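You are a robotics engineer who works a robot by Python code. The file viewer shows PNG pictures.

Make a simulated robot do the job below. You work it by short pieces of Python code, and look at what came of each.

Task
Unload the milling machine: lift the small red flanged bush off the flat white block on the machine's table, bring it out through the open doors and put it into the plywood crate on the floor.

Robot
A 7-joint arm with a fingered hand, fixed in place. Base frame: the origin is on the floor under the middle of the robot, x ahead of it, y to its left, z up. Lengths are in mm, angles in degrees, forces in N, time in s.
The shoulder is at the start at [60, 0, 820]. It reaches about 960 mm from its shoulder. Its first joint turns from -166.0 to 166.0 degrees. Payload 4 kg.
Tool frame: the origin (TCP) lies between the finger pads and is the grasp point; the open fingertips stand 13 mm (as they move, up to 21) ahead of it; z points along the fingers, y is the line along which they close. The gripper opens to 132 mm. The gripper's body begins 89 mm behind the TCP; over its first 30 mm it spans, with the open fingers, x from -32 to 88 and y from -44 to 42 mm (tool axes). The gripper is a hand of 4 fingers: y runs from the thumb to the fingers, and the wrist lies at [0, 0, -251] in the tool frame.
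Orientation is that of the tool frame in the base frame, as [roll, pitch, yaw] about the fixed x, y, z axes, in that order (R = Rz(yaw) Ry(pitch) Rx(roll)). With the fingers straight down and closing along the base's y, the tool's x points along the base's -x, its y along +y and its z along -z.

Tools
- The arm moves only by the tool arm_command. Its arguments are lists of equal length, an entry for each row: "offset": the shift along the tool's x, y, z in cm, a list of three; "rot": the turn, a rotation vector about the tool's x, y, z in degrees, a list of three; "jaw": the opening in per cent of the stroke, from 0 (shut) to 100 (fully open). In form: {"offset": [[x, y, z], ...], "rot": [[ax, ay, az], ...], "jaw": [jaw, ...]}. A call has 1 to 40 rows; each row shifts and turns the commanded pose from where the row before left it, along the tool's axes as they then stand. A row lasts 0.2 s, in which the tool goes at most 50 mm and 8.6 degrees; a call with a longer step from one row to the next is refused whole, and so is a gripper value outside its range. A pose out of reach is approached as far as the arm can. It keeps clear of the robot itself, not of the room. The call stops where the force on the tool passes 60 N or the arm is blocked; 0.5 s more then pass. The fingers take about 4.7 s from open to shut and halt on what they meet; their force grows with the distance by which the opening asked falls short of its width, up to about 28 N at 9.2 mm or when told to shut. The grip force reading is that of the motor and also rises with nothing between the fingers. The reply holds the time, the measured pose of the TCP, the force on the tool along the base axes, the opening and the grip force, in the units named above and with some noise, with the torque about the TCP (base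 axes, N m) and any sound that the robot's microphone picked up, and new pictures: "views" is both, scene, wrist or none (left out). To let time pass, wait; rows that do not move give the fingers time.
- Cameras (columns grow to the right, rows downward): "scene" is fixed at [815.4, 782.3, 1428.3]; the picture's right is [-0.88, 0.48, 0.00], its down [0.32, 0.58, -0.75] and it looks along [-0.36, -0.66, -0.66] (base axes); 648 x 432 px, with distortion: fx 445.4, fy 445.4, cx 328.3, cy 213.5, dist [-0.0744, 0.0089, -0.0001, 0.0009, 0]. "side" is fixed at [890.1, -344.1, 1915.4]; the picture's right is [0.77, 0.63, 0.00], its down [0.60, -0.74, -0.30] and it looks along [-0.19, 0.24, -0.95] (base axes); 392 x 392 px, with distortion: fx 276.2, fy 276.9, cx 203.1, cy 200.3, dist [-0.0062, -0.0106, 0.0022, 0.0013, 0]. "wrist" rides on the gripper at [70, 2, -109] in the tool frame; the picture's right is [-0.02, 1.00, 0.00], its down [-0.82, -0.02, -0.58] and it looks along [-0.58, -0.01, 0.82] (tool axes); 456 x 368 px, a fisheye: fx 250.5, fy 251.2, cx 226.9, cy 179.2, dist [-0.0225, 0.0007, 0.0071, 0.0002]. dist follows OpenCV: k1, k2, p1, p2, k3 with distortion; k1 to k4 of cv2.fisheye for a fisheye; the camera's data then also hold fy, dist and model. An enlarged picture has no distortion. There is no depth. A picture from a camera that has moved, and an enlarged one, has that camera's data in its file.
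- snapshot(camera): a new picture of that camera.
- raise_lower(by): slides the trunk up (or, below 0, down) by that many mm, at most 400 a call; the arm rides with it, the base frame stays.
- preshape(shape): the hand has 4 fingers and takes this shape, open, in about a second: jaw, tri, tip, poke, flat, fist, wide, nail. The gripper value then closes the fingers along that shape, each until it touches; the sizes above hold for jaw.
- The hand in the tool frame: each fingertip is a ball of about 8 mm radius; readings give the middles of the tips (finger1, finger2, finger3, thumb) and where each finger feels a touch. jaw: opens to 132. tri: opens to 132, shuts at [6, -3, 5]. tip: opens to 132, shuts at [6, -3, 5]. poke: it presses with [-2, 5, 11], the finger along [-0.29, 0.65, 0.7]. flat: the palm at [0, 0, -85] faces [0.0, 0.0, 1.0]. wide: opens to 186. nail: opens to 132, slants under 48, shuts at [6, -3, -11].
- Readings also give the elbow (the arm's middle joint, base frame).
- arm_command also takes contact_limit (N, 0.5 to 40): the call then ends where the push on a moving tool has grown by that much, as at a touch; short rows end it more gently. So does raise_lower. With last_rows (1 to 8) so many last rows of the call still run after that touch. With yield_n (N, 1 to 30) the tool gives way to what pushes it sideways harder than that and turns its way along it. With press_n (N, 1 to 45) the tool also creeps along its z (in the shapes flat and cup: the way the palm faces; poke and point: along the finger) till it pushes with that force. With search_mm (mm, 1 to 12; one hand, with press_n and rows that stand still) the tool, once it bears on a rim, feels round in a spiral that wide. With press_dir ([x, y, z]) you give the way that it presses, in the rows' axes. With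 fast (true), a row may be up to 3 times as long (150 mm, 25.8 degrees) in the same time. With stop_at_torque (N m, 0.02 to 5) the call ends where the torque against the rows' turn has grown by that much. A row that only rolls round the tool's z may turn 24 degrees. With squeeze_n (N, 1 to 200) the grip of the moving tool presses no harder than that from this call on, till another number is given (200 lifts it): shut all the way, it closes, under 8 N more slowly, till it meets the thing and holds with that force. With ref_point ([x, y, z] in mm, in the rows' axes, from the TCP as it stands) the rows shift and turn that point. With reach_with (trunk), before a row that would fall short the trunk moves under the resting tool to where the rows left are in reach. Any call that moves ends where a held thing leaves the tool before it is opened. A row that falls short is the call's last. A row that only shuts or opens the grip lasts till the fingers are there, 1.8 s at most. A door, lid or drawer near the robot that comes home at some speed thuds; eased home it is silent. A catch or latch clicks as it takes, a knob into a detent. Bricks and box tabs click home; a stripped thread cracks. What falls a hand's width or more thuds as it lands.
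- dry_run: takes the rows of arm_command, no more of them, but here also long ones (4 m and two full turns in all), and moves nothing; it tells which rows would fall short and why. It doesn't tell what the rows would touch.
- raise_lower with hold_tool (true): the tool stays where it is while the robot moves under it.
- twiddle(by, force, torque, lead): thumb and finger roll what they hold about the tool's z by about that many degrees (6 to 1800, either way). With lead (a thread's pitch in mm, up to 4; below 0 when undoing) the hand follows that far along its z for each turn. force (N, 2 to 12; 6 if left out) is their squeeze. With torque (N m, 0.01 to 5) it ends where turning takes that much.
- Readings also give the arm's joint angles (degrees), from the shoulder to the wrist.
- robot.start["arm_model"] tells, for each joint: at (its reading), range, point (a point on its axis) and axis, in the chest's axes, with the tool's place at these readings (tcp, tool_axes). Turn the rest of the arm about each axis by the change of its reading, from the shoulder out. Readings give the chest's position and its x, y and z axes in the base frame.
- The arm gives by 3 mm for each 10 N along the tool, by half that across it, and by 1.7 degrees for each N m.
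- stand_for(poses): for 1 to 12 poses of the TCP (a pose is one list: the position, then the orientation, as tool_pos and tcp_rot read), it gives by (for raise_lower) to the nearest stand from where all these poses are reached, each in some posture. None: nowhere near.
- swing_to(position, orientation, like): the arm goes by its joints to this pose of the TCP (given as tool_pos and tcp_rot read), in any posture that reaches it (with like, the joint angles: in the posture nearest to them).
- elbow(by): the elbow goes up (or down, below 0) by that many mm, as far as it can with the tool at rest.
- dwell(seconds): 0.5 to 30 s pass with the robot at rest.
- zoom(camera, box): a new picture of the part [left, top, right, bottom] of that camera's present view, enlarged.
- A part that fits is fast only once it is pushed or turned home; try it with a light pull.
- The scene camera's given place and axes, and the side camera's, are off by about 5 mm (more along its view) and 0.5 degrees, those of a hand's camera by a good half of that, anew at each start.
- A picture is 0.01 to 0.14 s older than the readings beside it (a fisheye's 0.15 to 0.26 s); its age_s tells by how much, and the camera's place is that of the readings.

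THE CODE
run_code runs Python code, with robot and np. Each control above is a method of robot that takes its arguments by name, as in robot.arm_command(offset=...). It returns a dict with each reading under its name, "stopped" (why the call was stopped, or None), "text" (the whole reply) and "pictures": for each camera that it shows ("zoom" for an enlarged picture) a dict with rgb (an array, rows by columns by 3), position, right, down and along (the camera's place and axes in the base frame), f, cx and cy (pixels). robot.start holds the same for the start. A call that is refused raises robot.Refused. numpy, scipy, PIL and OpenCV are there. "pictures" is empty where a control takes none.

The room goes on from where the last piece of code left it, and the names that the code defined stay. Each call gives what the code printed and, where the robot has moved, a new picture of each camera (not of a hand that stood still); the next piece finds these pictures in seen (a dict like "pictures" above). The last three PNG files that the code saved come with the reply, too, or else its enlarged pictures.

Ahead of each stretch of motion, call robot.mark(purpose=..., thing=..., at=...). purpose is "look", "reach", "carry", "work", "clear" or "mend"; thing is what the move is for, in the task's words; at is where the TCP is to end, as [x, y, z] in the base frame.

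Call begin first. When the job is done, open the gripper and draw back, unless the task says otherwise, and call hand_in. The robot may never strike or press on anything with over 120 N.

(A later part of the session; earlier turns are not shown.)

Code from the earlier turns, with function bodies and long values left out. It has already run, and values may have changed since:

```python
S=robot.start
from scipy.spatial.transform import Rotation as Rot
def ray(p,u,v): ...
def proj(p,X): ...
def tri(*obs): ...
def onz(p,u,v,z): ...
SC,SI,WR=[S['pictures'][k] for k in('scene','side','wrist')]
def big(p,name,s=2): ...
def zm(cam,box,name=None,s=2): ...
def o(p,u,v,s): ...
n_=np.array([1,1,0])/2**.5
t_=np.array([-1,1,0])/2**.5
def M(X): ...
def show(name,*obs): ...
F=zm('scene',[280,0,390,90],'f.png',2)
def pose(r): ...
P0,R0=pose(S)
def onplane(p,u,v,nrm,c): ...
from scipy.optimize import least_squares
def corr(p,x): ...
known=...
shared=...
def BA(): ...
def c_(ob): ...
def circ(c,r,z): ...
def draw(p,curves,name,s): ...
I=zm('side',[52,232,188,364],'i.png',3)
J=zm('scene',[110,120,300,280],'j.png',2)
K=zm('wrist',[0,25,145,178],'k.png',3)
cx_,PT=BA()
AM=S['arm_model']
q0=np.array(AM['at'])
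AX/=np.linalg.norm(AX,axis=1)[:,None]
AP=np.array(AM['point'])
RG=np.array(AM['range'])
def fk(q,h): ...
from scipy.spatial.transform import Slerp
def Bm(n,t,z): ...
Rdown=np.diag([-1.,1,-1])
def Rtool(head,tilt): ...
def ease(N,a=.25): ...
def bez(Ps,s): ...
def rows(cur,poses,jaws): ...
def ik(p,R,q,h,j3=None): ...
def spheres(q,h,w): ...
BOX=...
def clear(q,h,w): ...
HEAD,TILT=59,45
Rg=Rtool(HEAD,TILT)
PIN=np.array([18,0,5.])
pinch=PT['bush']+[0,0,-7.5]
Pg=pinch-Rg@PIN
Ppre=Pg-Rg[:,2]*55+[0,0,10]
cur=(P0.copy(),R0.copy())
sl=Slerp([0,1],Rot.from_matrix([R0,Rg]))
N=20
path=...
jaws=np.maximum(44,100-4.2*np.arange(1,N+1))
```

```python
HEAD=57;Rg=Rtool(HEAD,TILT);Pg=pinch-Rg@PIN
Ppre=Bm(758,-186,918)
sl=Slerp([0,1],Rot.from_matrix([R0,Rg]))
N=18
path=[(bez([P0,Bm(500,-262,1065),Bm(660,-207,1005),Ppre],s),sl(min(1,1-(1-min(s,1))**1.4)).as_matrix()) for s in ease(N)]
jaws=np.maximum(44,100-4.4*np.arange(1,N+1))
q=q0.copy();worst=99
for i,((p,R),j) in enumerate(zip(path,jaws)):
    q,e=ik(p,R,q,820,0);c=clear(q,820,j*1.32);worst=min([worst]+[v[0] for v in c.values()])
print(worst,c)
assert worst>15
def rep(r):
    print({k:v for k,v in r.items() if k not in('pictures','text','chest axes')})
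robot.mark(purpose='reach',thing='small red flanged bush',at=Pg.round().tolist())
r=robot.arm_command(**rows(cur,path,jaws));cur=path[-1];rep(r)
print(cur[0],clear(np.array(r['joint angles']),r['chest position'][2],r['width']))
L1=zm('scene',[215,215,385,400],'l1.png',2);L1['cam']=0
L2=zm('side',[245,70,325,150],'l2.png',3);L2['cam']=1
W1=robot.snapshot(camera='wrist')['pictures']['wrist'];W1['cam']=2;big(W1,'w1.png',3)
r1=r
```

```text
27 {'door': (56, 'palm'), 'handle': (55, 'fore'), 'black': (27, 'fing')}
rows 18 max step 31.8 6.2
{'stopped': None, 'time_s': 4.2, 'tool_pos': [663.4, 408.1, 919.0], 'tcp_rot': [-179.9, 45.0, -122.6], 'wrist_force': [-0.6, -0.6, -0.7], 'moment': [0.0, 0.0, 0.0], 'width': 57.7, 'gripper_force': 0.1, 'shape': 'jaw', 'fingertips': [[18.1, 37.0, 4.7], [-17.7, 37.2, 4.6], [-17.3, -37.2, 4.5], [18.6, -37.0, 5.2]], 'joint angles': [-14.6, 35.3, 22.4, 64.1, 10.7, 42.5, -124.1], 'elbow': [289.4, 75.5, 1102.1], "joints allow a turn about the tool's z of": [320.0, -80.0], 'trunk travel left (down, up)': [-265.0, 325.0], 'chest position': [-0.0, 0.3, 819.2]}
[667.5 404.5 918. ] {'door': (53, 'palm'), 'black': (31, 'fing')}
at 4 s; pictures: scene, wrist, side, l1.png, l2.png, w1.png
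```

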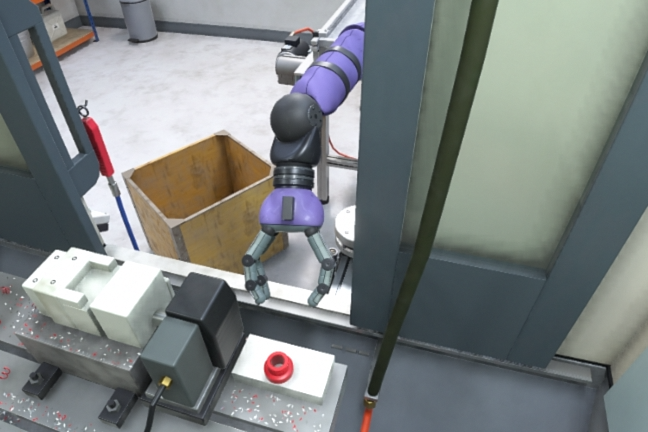

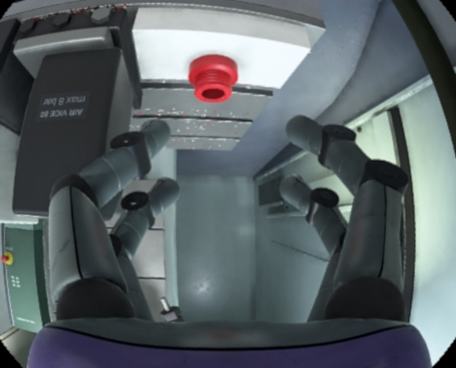

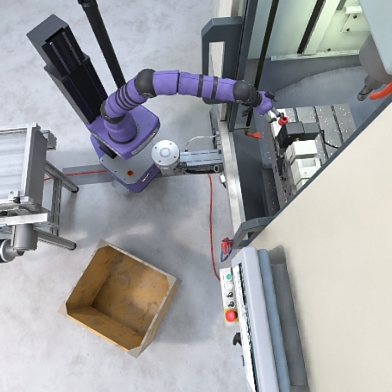

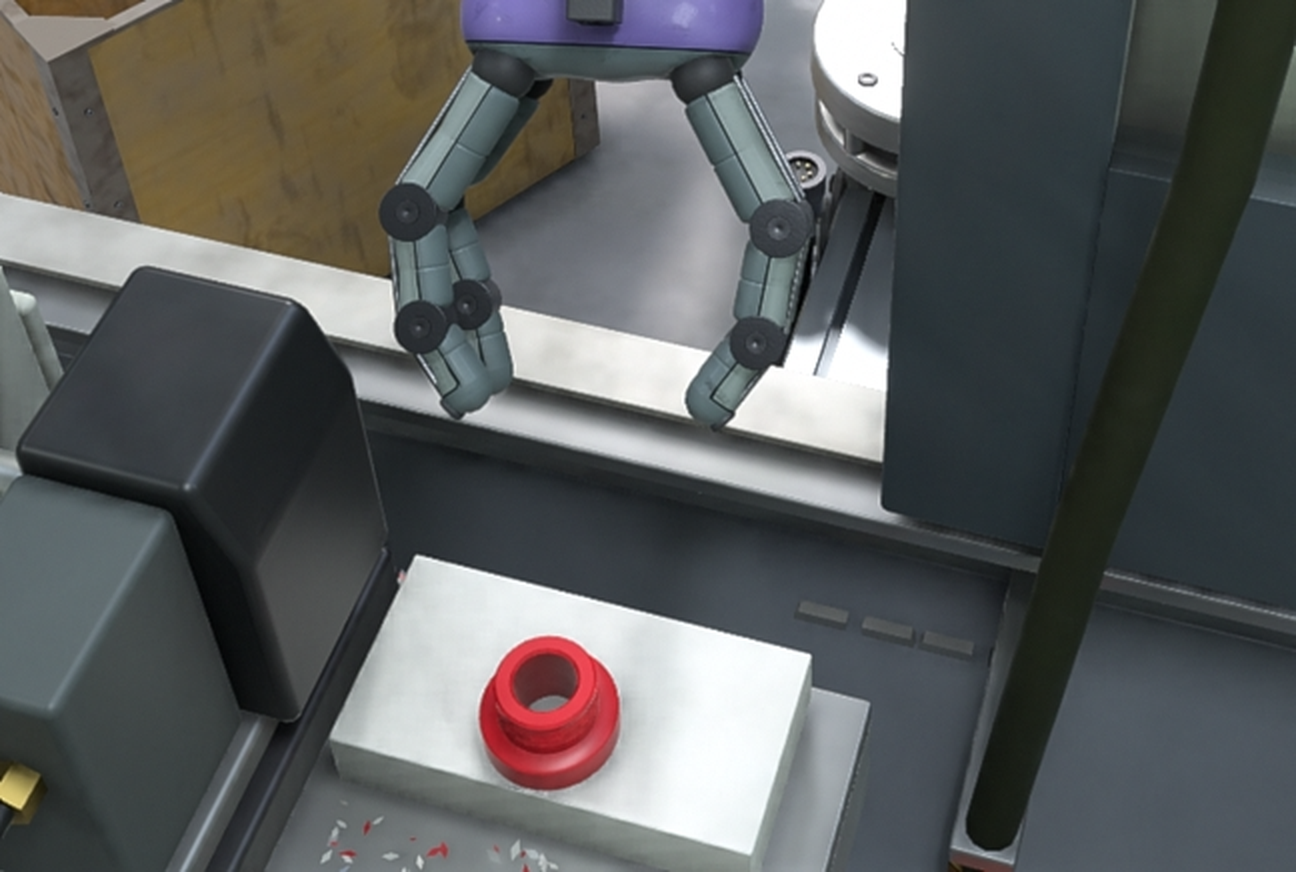

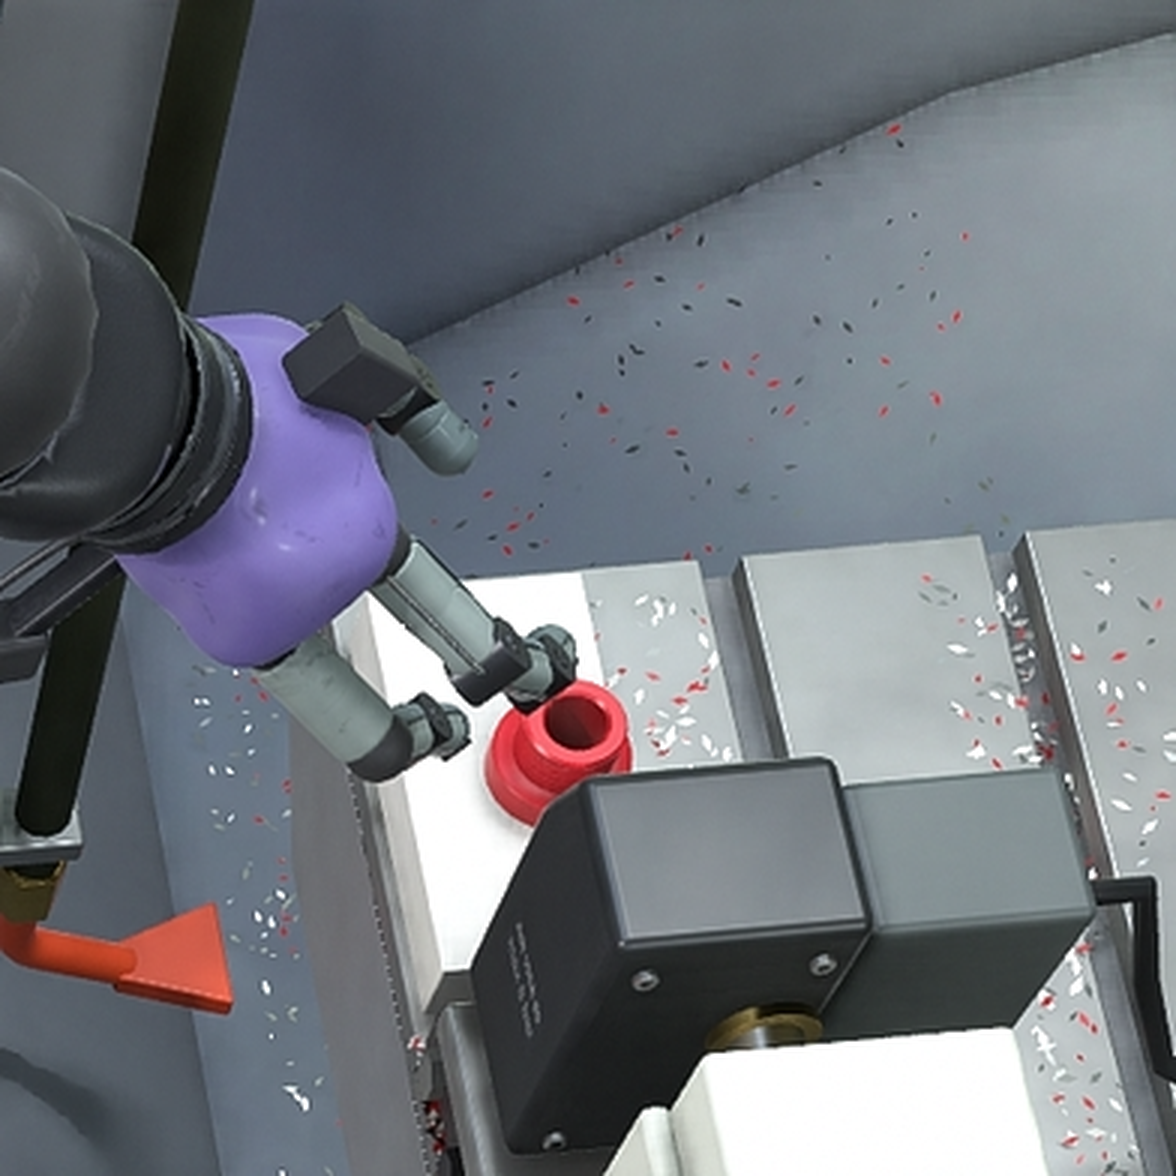

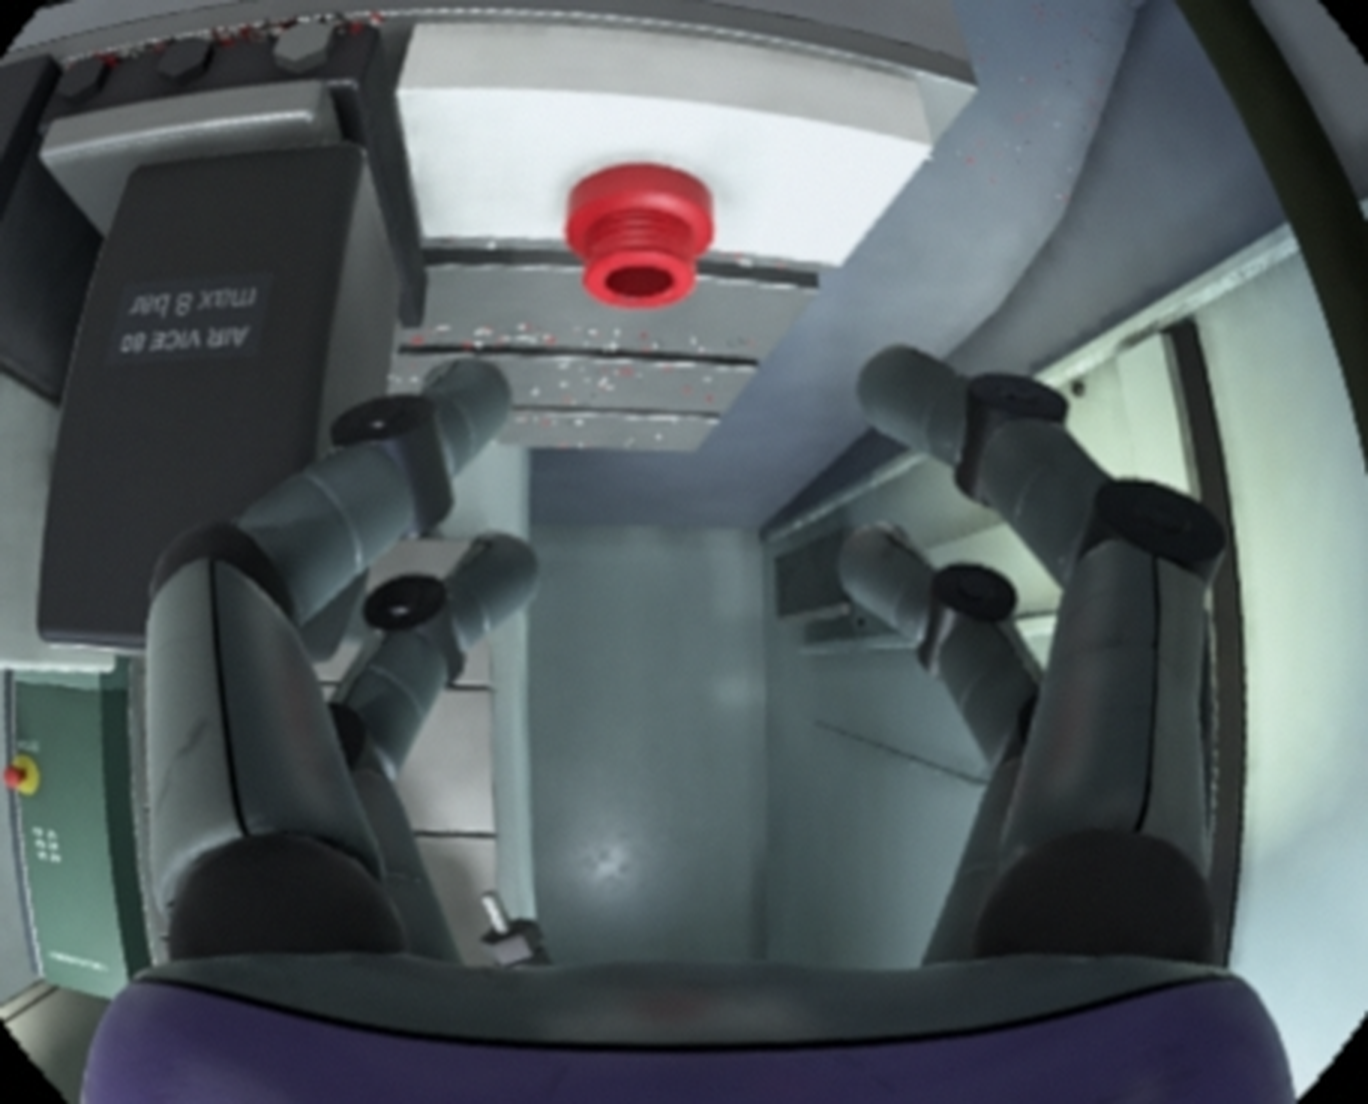

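```python
P1,R1=pose(r1)
tips1=np.array(r1['fingertips'])@R1.T+P1
W2=zm('wrist',[110,0,330,160],'w2.png',3);W2['cam']=2
for p,s in((L1,2),(L2,3),(W1,3),(W2,3)):
    print((proj(corr(p,cx_),np.vstack([tips1,PT['bush'],PT['bl1'],PT['bl2'],PT['bl3']]))+.5)*s)
```

```text
[[721.9 376.6]
 [714.3 391.9]
 [467.7 379.5]
 [489.9 366.9]
 [545.6 681.4]
 [811.1 655.4]
 [753.6 855.3]
 [417.9 556.3]]
[[342.7 528.5]
 [442.  450.2]
 [540.5 658.3]
 [437.7 733.7]
 [578.7 723.2]
 [367.7 592.5]
 [580.9 572.5]
 [445.2 972.4]]
[[893.9 391.6]
 [873.5 560.7]
 [493.8 568.1]
 [462.9 399.4]
 [633.7 285.7]
 [922.2 150.2]
 [834.7 266.6]
 [397.9  97.3]]
[[1073.6 1056.8]
 [1035.1 1324.9]
 [ 441.9 1336.4]
 [ 386.5 1069. ]
 [ 658.9  888.6]
 [1159.7  607. ]
 [ 984.3  849. ]
 [ 207.1  471.5]]
at 4 s; pictures: w2.png
```

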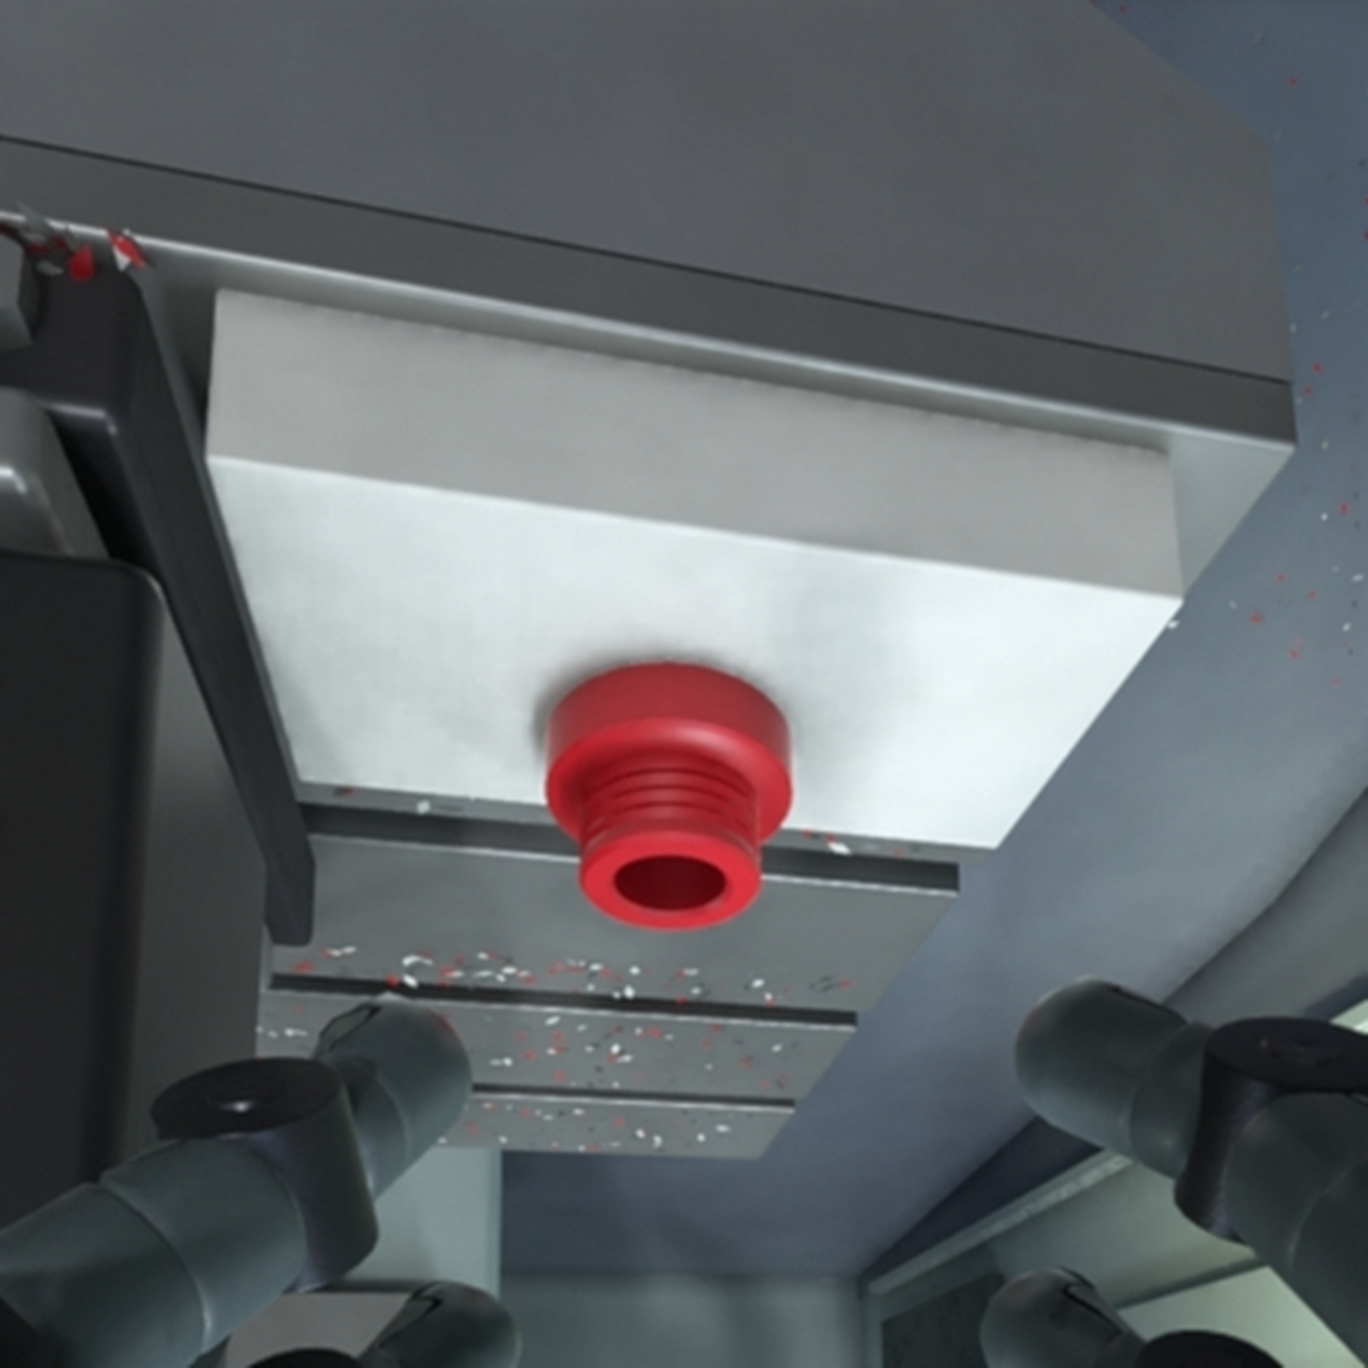

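```python
known+=[(tips1[1],o(L1,711,398,2)),(tips1[2],o(L1,464,385,2)),(tips1[3],o(L1,487,370,2)),
(tips1[1],o(L2,449,447,3)),(tips1[2],o(L2,547,652,3)),
(tips1[0],o(W2,1088,1046,3)),(tips1[3],o(W2,398,1070,3)),(tips1[1],o(W1,876,562,3)),(tips1[2],o(W1,502,570,3))]
shared['bush'].append(o(W2,670,882,3));shared['bl1'].append(o(W2,1183,599,3));shared['bl2'].append(o(W2,998,846,3));shared['bl3'].append(o(W2,206,458,3));shared['tab'].append(o(W2,1297,443,3))
cx_,PT=BA()
show('box bottom corner',c_(o(W2,165,585,3)),c_(o(L1,387,540,2)),c_(o(L2,470,968,3)))
show('box shoulder corner',c_(o(L1,352,373,2)),c_(o(L2,549,800,3)))
show('knuckle',c_(o(L1,407,211,2)),c_(o(L2,512,645,3)))
print('knuckle tool',R1.T@(tri(c_(o(L1,407,211,2)),c_(o(L2,512,645,3)))[0]-P1))
for uv in((407,211),(421,326),(779,227),(757,343),(379,211)):
    X=onplane(*c_(o(L1,*uv,2)),R1[:,0],R1[:,0]@P1-27);print(R1.T@(X-P1))
bt=PT['bush'];zb=PT['bl1'][2]
cs=[circ(bt,15,bt[2]),circ(bt,16,bt[2]-4),circ(bt,22,zb),circ(bt,22,zb+11),circ(bt,16,zb+11)]
W3=zm('wrist',[175,42,255,112]);W3['cam']=2
draw(corr(W3,cx_),cs,'w3.png',2)
```

```text
cost 15.559805767814908
[[6.92, -3.05, 5.97, -0.67, 0.43, 0.3], [3.9, -1.8, -1.84, 0.03, -0.35, -0.13], [-0.47, 1.14, 1.7, 0.27, -0.02, 0.02]]
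bush [706.8 453.  841.2] [ 820.1 -179.5  841.2]
bl1 [622.  471.4 813.3] [ 773.1 -106.5  813.3]
bl2 [670.7 521.  813.2] [ 842.6 -105.9  813.2]
bl3 [721.2 372.9 813.2] [ 773.6 -246.3  813.2]
tab [605.1 482.6 786. ] [769.1 -86.6 786. ]
door [515.4 351.6 665.9] [ 613.1 -115.8  665.9]
pipe [532.8 469.5 598.1] [708.7 -44.7 598.1]
slot1 [395.9 285.5 926.1] [481.8 -78.1 926.1]
slot2 [434.7 326.2 926.3] [538.  -76.7 926.3]
jamb [423.2 359.7 666.5] [553.6 -44.9 666.5]
ca [ 288.3 -499.2  417.6] [-149.2 -556.8  417.6]
cb [ 744.7 -393.5  417.7] [ 248.3 -804.8  417.7]
cc [ 838.9 -796.1  417.3] [   30.2 -1156.1   417.3]
cd [ 383.4 -904.   417.5] [-368.1 -910.3  417.5]
caf [ 285.3 -504.5    1.1] [-155.  -558.5    1.1]
cbf [ 741.4 -392.7    0.9] [ 246.6 -801.9    0.9]
disc [294.9  56.7 606.7] [ 248.6 -168.5  606.7]
cin [ 393.  -887.8   31. ] [-349.9 -905.7   31. ]
box bottom corner [729.  371.5 827.3] [1.4, 0.6, 1.6] machine(n,left,z) [ 778.2 -252.8  827.3]
box shoulder corner [728.3 371.1 916.2] [0.3, 0.3] machine(n,left,z) [ 777.4 -252.6  916.2]
knuckle [701.5 366.3 970.9] [0.2, 0.2] machine(n,left,z) [ 755.  -237.   970.9]
knuckle tool [-26.3 -54.7 -47. ]
[-27.  -54.7 -47. ]
[-27.  -48.7 -13.4]
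[-27.   55.6 -47.3]
[-27.   50.7 -13.2]
[-27.  -63.  -46.6]
at 4 s; pictures: w3.png
```

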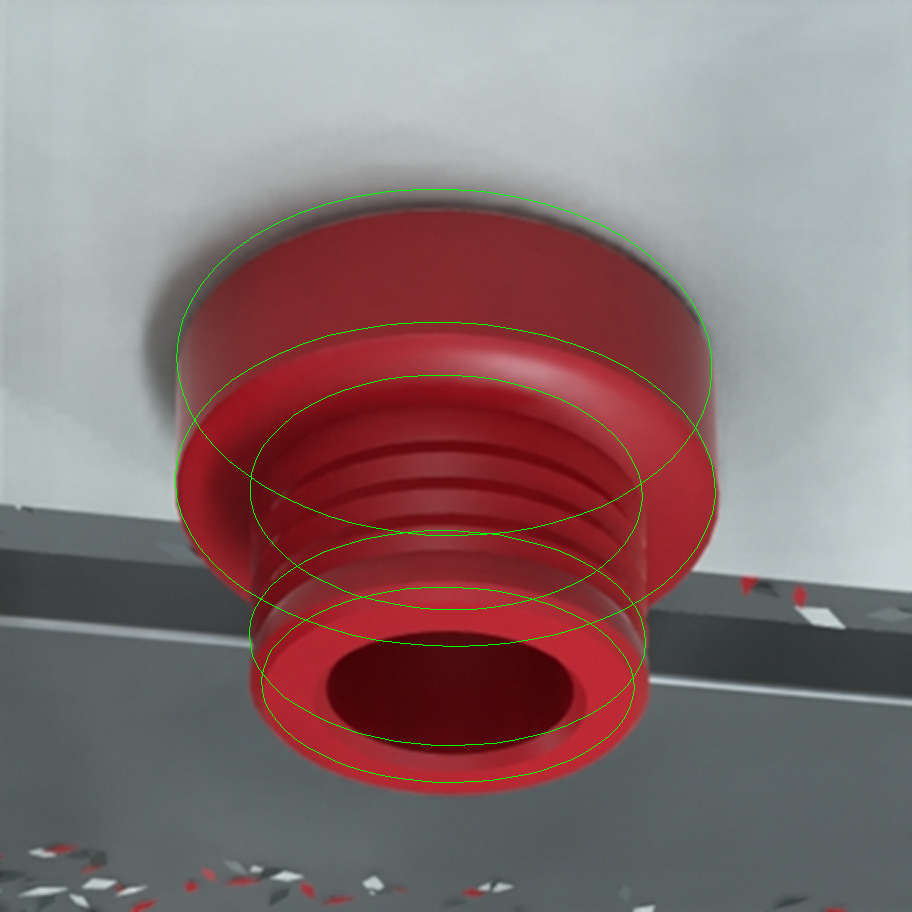

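```python
def spheres(q,h,w):
    p,R,pts=fk(q,h);out=[]
    for s in np.linspace(0,1,10): out.append(('upper',pts[1]*(1-s)+pts[3]*s,55))
    for s in np.linspace(0,1,4): out.append(('fore',pts[3]*(1-s)+pts[4]*s,50))
    for s in np.linspace(0,1,24): out.append(('fore',pts[4]*(1-s)+pts[5]*s,44))
    for z in np.linspace(-251,-140,8): out.append(('wrist',p+R@[0,0,z],38))
    for x in(-14,14):
        for y in(-24,24):
            for z in(-125,-105): out.append(('palm',p+R@[x,y,z],22))
    out.append(('cam',p+R@[75,2,-115],25));out.append(('box',p+R@[-40,0,-125],20))
    for x in(-18,18):
        for sg in(-1,1):
            for y,z,rr in((w/2+8,5,8),(49.7+(w-58)*.42,-13,9),(min(59,55+(w-58)*.18),-47,10.5),(42,-68,10.5)): out.append(('fing',p+R@[x,sg*y,z],rr))
    return out
BOX['black']=([777,-335,786],[920,-252.6,920]);BOX['blacktop']=([777,-320,900],[920,-263,948]);BOX['door']=([583,-116,660],[614,400,1900])
HEAD=50;Rg=Rtool(HEAD,TILT)
pinch=PT['bush']+[0,0,-7]+t_*1.0
Pg=pinch-Rg@PIN
cur=(P1,R1)
sl=Slerp([0,1],Rot.from_matrix([R1,Rg]))
m1,mg=M(P1),M(Pg)
path=[(bez([P1,Bm(m1[0]+25,-176,m1[2]-20),Bm(mg[0]-20,mg[1]+1,mg[2]+24),Pg],s),sl(min(1,1-(1-min(s,1))**2.5)).as_matrix()) for s in ease(9)]
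jaws=np.maximum(33.5,44-4*np.arange(1,10))
q=np.array(r1['joint angles']);print('model err',fk(q,819.2)[0]-P1);worst=99
for i,((p,R),j) in enumerate(zip(path,jaws)):
    q,e=ik(p,R,q,819.2);c=clear(q,819.2,j*1.32);worst=min([worst]+[v[0] for v in c.values()]);print(M(p),q,c)
assert worst>=7
robot.mark(purpose='reach',thing='small red flanged bush',at=Pg.round().tolist())
r=robot.arm_command(**rows(cur,path,jaws),contact_limit=6);cur=path[-1];rep(r);r2=r
print(cur[0],clear(np.array(r['joint angles']),r['chest position'][2],r['width']))
L3=zm('scene',[215,295,335,400],'l1.png',2);L3['cam']=0
W4=zm('wrist',[140,60,320,220],'w4.png',2);W4['cam']=2
P2,R2=pose(r);print(np.array(r['fingertips'])@R2.T+P2,pinch)
```

```text
model err [ 1.1 -0.8  0. ]
[ 761.1 -179.9  916.2] [ -15.5   35.5   21.7   64.    10.2   42.  -122.8] {'door': (53, 'fore'), 'black': (24, 'fing'), 'blacktop': (28, 'fing')}
[ 770.  -178.7  908.9] [ -17.5   36.5   19.9   63.3    9.1   40.7 -120.1] {'door': (45, 'fore'), 'handle': (63, 'fore'), 'black': (23, 'fing'), 'blacktop': (24, 'fing')}
[ 780.2 -177.7  900.1] [ -19.5   37.9   18.2   62.1    8.1   39.6 -117.5] {'door': (38, 'fore'), 'handle': (56, 'fore'), 'black': (22, 'fing'), 'block': (63, 'fing'), 'blacktop': (21, 'fing')}
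[ 790.3 -177.2  890.9] [ -21.1   39.5   16.8   60.6    7.2   38.8 -115.5] {'door': (32, 'fore'), 'handle': (51, 'fore'), 'black': (16, 'fing'), 'block': (54, 'fing'), 'blacktop': (21, 'fing')}
[ 800.3 -177.   881.5] [ -22.5   41.3   15.7   58.8    6.6   38.4 -114.1] {'door': (28, 'fore'), 'handle': (47, 'fore'), 'black': (12, 'fing'), 'block': (44, 'fing'), 'blacktop': (21, 'fing')}
[ 809.9 -177.   871.9] [ -23.5   43.2   14.9   56.9    6.1   38.1 -113.2] {'door': (25, 'fore'), 'handle': (44, 'fore'), 'black': (10, 'fing'), 'table': (62, 'fing'), 'block': (35, 'fing'), 'blacktop': (21, 'fing')}
[ 819.  -177.2  862.2] [ -24.3   45.2   14.4   54.8    5.7   38.1 -112.6] {'door': (23, 'fore'), 'handle': (40, 'fore'), 'black': (8, 'fing'), 'table': (52, 'fing'), 'block': (25, 'fing'), 'blacktop': (21, 'fing')}
[ 826.5 -177.6  853.8] [ -24.8   46.9   14.1   52.9    5.5   38.1 -112.5] {'door': (22, 'fore'), 'handle': (37, 'fore'), 'black': (8, 'fing'), 'table': (44, 'fing'), 'block': (17, 'fing'), 'blacktop': (21, 'fing')}
[ 829.3 -177.7  850.4] [ -25.    47.6   14.    52.2    5.4   38.2 -112.4] {'door': (22, 'fore'), 'handle': (36, 'fore'), 'black': (8, 'fing'), 'table': (40, 'fing'), 'block': (13, 'fing'), 'blacktop': (21, 'fing')}
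rows 9 max step 13.7 1.8
{'stopped': None, 'time_s': 8.6, 'tool_pos': [716.2, 456.3, 848.4], 'tcp_rot': [179.9, 44.9, -130.4], 'wrist_force': [0.6, 0.0, 0.7], 'moment': [-0.01, 0.03, 0.03], 'width': 43.7, 'gripper_force': 0.1, 'shape': 'jaw', 'fingertips': [[18.5, 30.4, 5.5], [-17.8, 30.5, 4.3], [-18.2, -29.9, 5.1], [17.3, -29.2, 4.5]], 'joint angles': [-24.3, 47.8, 14.6, 52.1, 4.9, 38.2, -112.4], 'elbow': [329.0, 132.1, 1041.0], "joints allow a turn about the tool's z of": [310.0, -80.0], 'trunk travel left (down, up)': [-265.0, 325.0], 'chest position': [0.2, 1.3, 819.5]}
[712.  460.7 850.4] {'door': (27, 'fore'), 'handle': (40, 'fore'), 'black': (2, 'fing'), 'table': (39, 'fing'), 'block': (12, 'fing'), 'blacktop': (15, 'fing')}
[[687.  469.  831.5]
 [703.1 488.  858. ]
 [749.7 449.5 857.6]
 [732.6 430.5 833. ]] [706.1 453.7 834.2]
at 9 s; pictures: scene, wrist, side, l1.png, w4.png
```

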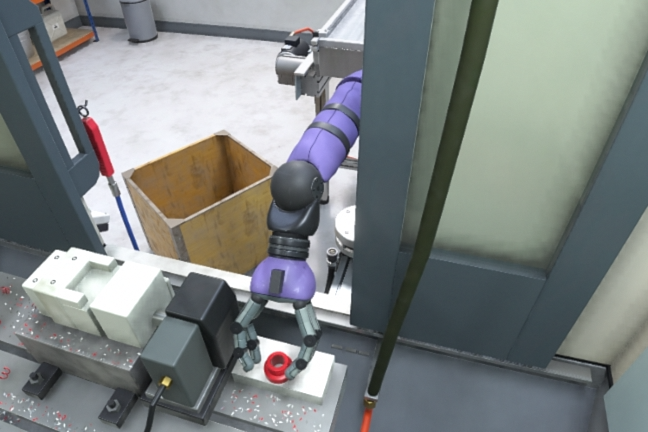

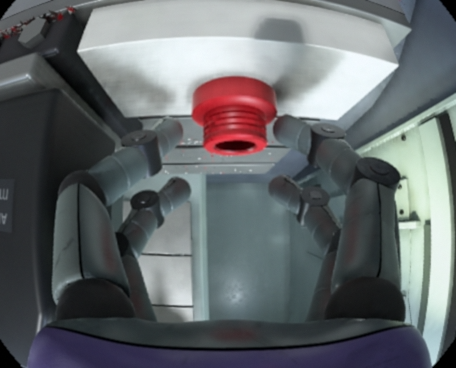

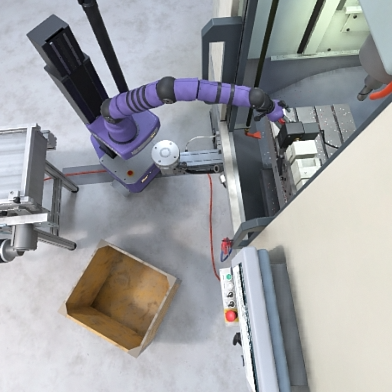

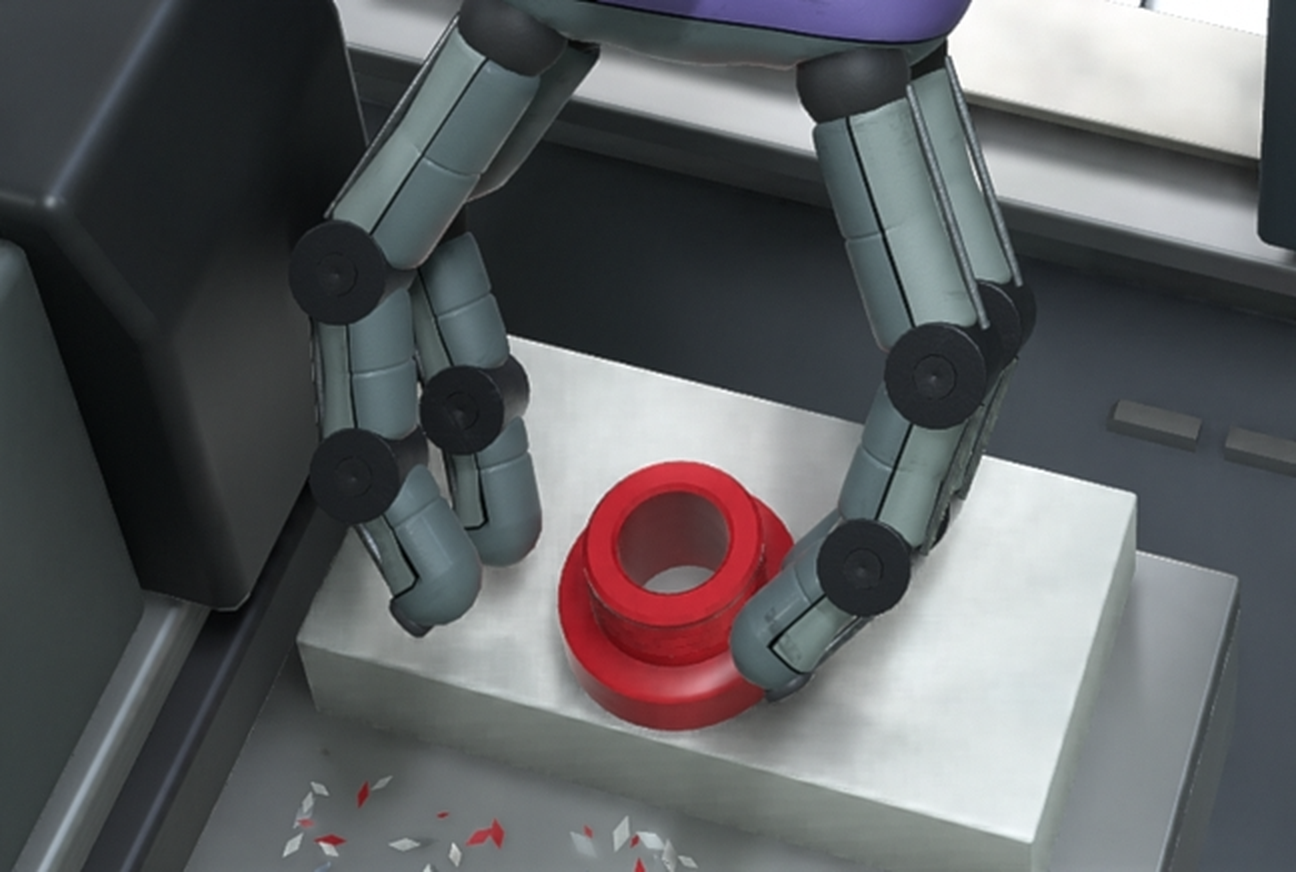

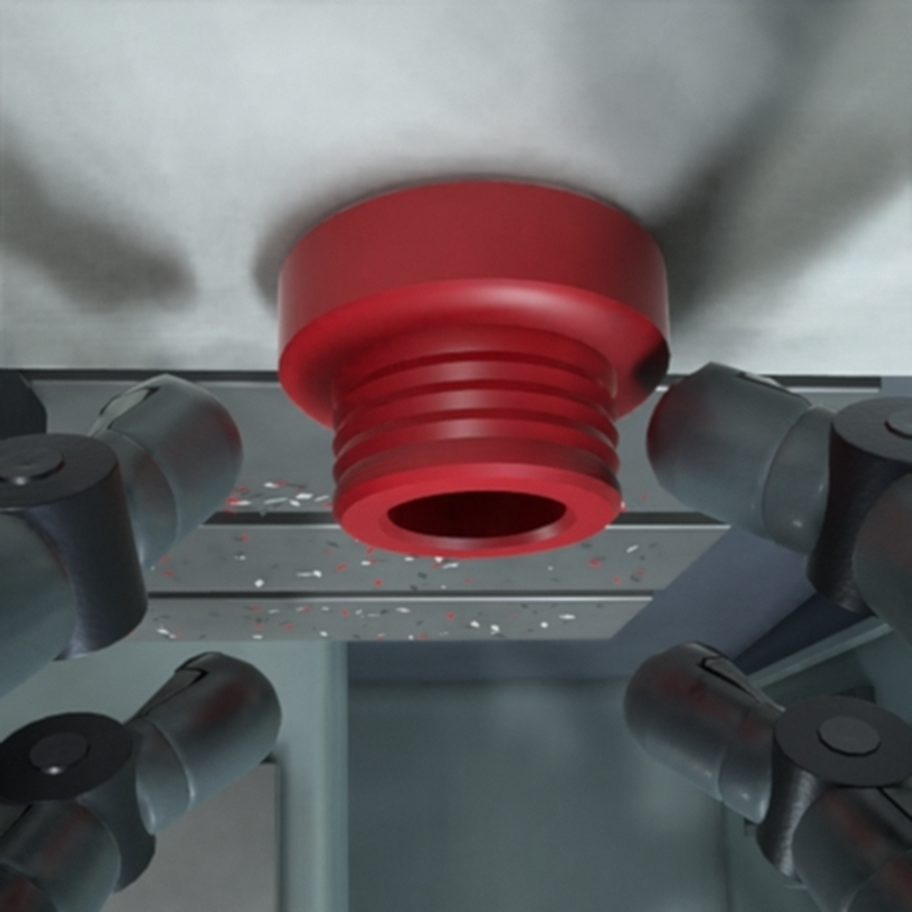

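```python
th=show('thumb',c_(o(L3,498,523,2)),c_(o(W4,170,452,2)))
f3=show('f3',c_(o(L3,437,580,2)),c_(o(W4,218,716,2)))
f2=show('f2',c_(o(L3,774,645,2)),c_(o(W4,687,705,2)))
bb=show('bush',c_(o(L3,674,543,2)),c_(o(W4,478,513,2)))
hd=np.array([np.cos(np.radians(49.6)),np.sin(np.radians(49.6)),0]);lf=np.cross([0,0,1],hd)
for nm,X,k in(('th',th,3),('f3',f3,2),('f2',f2,1)):
    pc=X+R2@(PIN-np.array(r2['fingertips'][k]));d=bb-pc;print(nm,'bush top from pinch: ahead,left,up',np.array([d@hd,d@lf,d[2]]))
for i in range(3):
    s=robot.snapshot(camera='wrist');print(s.get('tool_pos'),s['pictures']['wrist']['position'])
```

```text
thumb [731.9 429.7 832.7] [0.2, 0.2] machine(n,left,z) [ 821.4 -213.7  832.7]
f3 [748.4 449.6 858.5] [0.3, 0.3] machine(n,left,z) [ 847.2 -211.3  858.5]
f2 [702.9 488.8 858.4] [0.0, 0.0] machine(n,left,z) [ 842.7 -151.4  858.4]
bush [707.1 452.8 839.9] [0.4, 0.4] machine(n,left,z) [ 820.2 -179.8  839.9]
th bush top from pinch: ahead,left,up [1.7 4.7 8.1]
f3 bush top from pinch: ahead,left,up [1.4 3.7 6.8]
f2 bush top from pinch: ahead,left,up [0.1 4.  7.3]
None [632.5 360.9 876.5]
None [632.5 360.9 876.5]
None [632.5 360.9 876.5]
at 9 s; pictures: none, as the robot has not moved
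```

```python
cur=(P2,R2)
tgt=P2+lf*3.8+hd*1.0
robot.mark(purpose='reach',thing='small red flanged bush',at=tgt.round().tolist())
path=[(P2+(tgt-P2)*.6,R2),(tgt,R2),(tgt,R2),(tgt,R2)]
r=robot.arm_command(**rows(cur,path,[33.5,33.5,0,0]),squeeze_n=20);cur=path[-1];rep(r);r3=r
L3=zm('scene',[215,295,335,400],'l1.png',2);L3['cam']=0
W4=zm('wrist',[140,60,320,220],'w4.png',2);W4['cam']=2
```

```text
rows 4 max step 2.4 0.0
{'stopped': None, 'time_s': 11.5, 'tool_pos': [714.6, 459.8, 849.9], 'tcp_rot': [179.9, 44.9, -130.4], 'wrist_force': [-0.3, 0.4, 0.8], 'mean force': [0.18, -0.46, 0.67], 'moment': [0.02, 0.05, 0.04], 'width': 17.6, 'gripper_force': 8.6, 'shape': 'jaw', 'fingertips': [[17.6, 25.5, 5.2], [-18.1, 5.1, 4.2], [-18.1, -5.5, 3.8], [18.1, -19.1, 5.6]], 'touch': [[21.9, 21.7, 11.2], None, None, [18.4, -13.9, 6.2]], 'joint angles': [-24.8, 47.8, 14.4, 51.8, 4.7, 38.3, -111.8], 'elbow': [326.0, 134.2, 1041.4], "joints allow a turn about the tool's z of": [310.0, -80.0], 'trunk travel left (down, up)': [-265.0, 325.0], 'chest position': [0.2, 1.3, 819.5]}
at 12 s; pictures: scene, wrist, side, l1.png, w4.png
```

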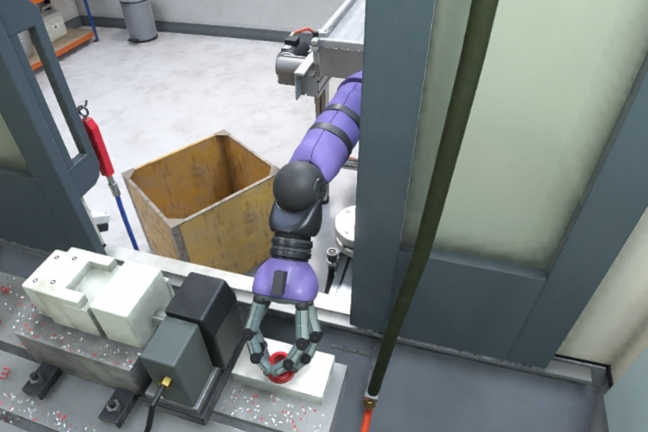

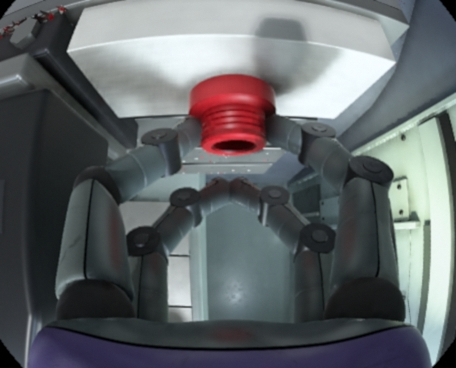

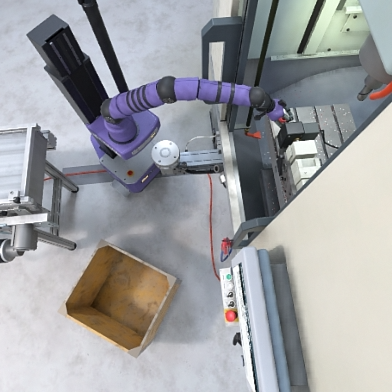

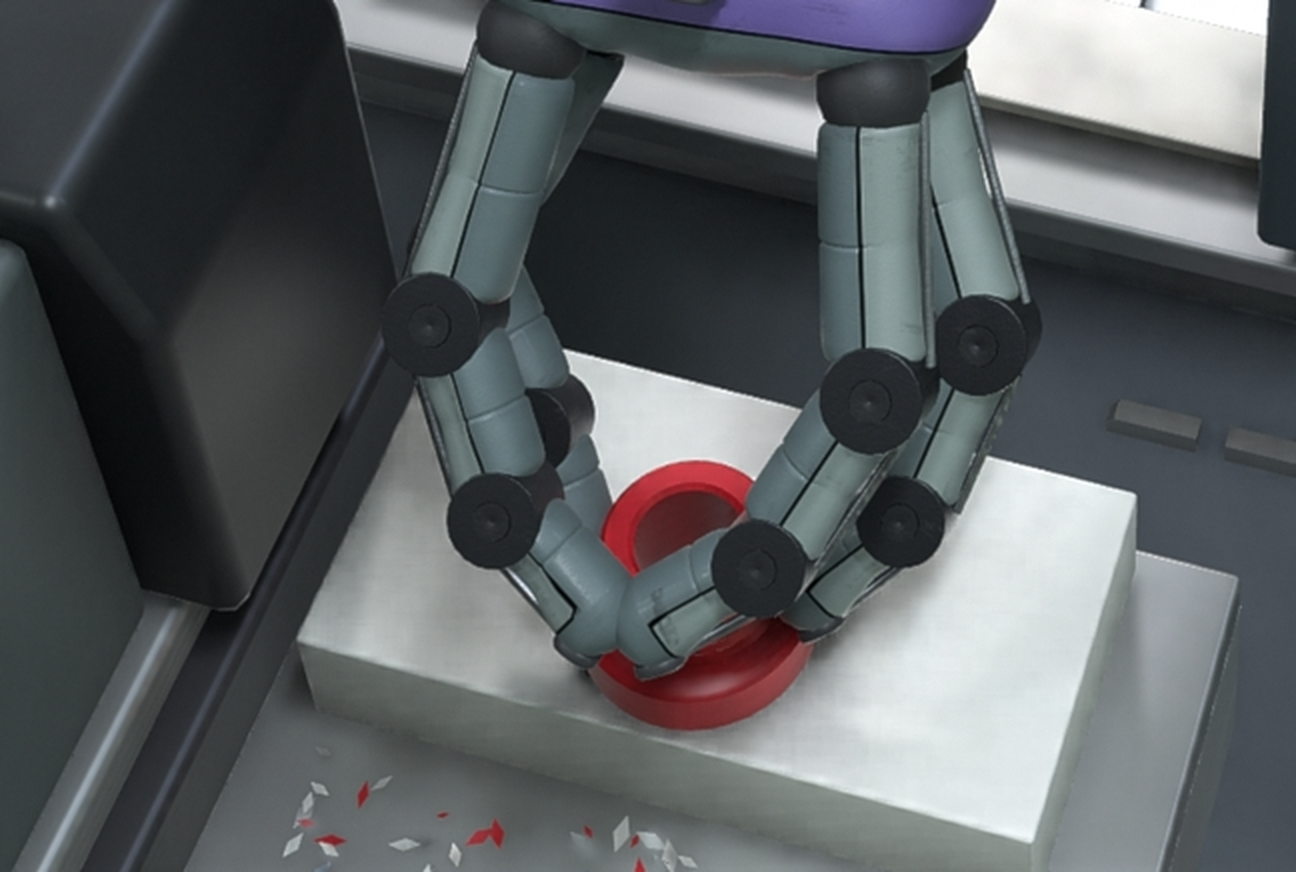

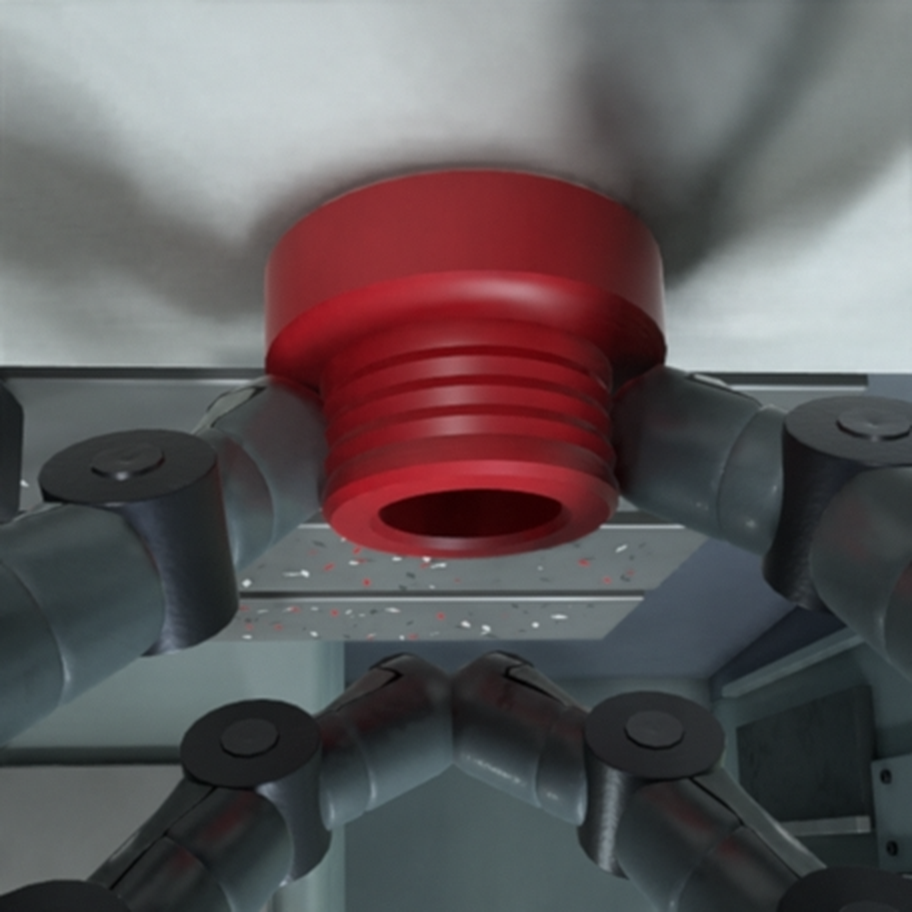

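```python
P3,R3=pose(r3);cur=(P3,R3);m3=M(P3);print(m3)
Pl=Bm(785,-179,918)
path=[(bez([P3,P3+[0,0,45]+t_*2,Pl],s),R3) for s in ease(8,.35)]
robot.mark(purpose='carry',thing='small red flanged bush',at=Pl.round().tolist())
r=robot.arm_command(**rows(cur,path,0));cur=path[-1];rep(r);r4=r
print(cur[0],clear(np.array(r['joint angles']),r['chest position'][2],32))
L3=zm('scene',[215,255,345,400],'l1.png',2);L3['cam']=0
W4=zm('wrist',[140,60,320,220],'w4.png',2);W4['cam']=2
```

```text
[ 830.4 -180.2  849.9]
rows 8 max step 14.6 0.0
{'stopped': None, 'time_s': 13.5, 'tool_pos': [681.3, 429.1, 918.4], 'tcp_rot': [179.9, 45.1, -130.4], 'wrist_force': [0.6, -0.6, 0.3], 'moment': [-0.03, -0.03, 0.0], 'width': 17.5, 'gripper_force': 8.8, 'shape': 'jaw', 'fingertips': [[17.8, 23.5, 5.4], [-18.1, 5.1, 4.2], [-18.1, -5.5, 3.8], [18.1, -19.1, 5.6]], 'touch': [[21.9, 22.6, 11.3], None, None, [19.2, -14.2, 6.0]], 'joint angles': [-22.0, 37.5, 15.8, 59.1, 5.5, 41.4, -111.4], 'elbow': [292.9, 104.8, 1090.0], "joints allow a turn about the tool's z of": [310.0, -80.0], 'trunk travel left (down, up)': [-265.0, 325.0], 'chest position': [0.1, 1.2, 819.5]}
[681.7 428.5 918. ] {'door': (28, 'fore'), 'handle': (45, 'fore'), 'black': (27, 'fing'), 'blacktop': (28, 'fing')}
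at 13 s; pictures: scene, wrist, side, l1.png, w4.png
```

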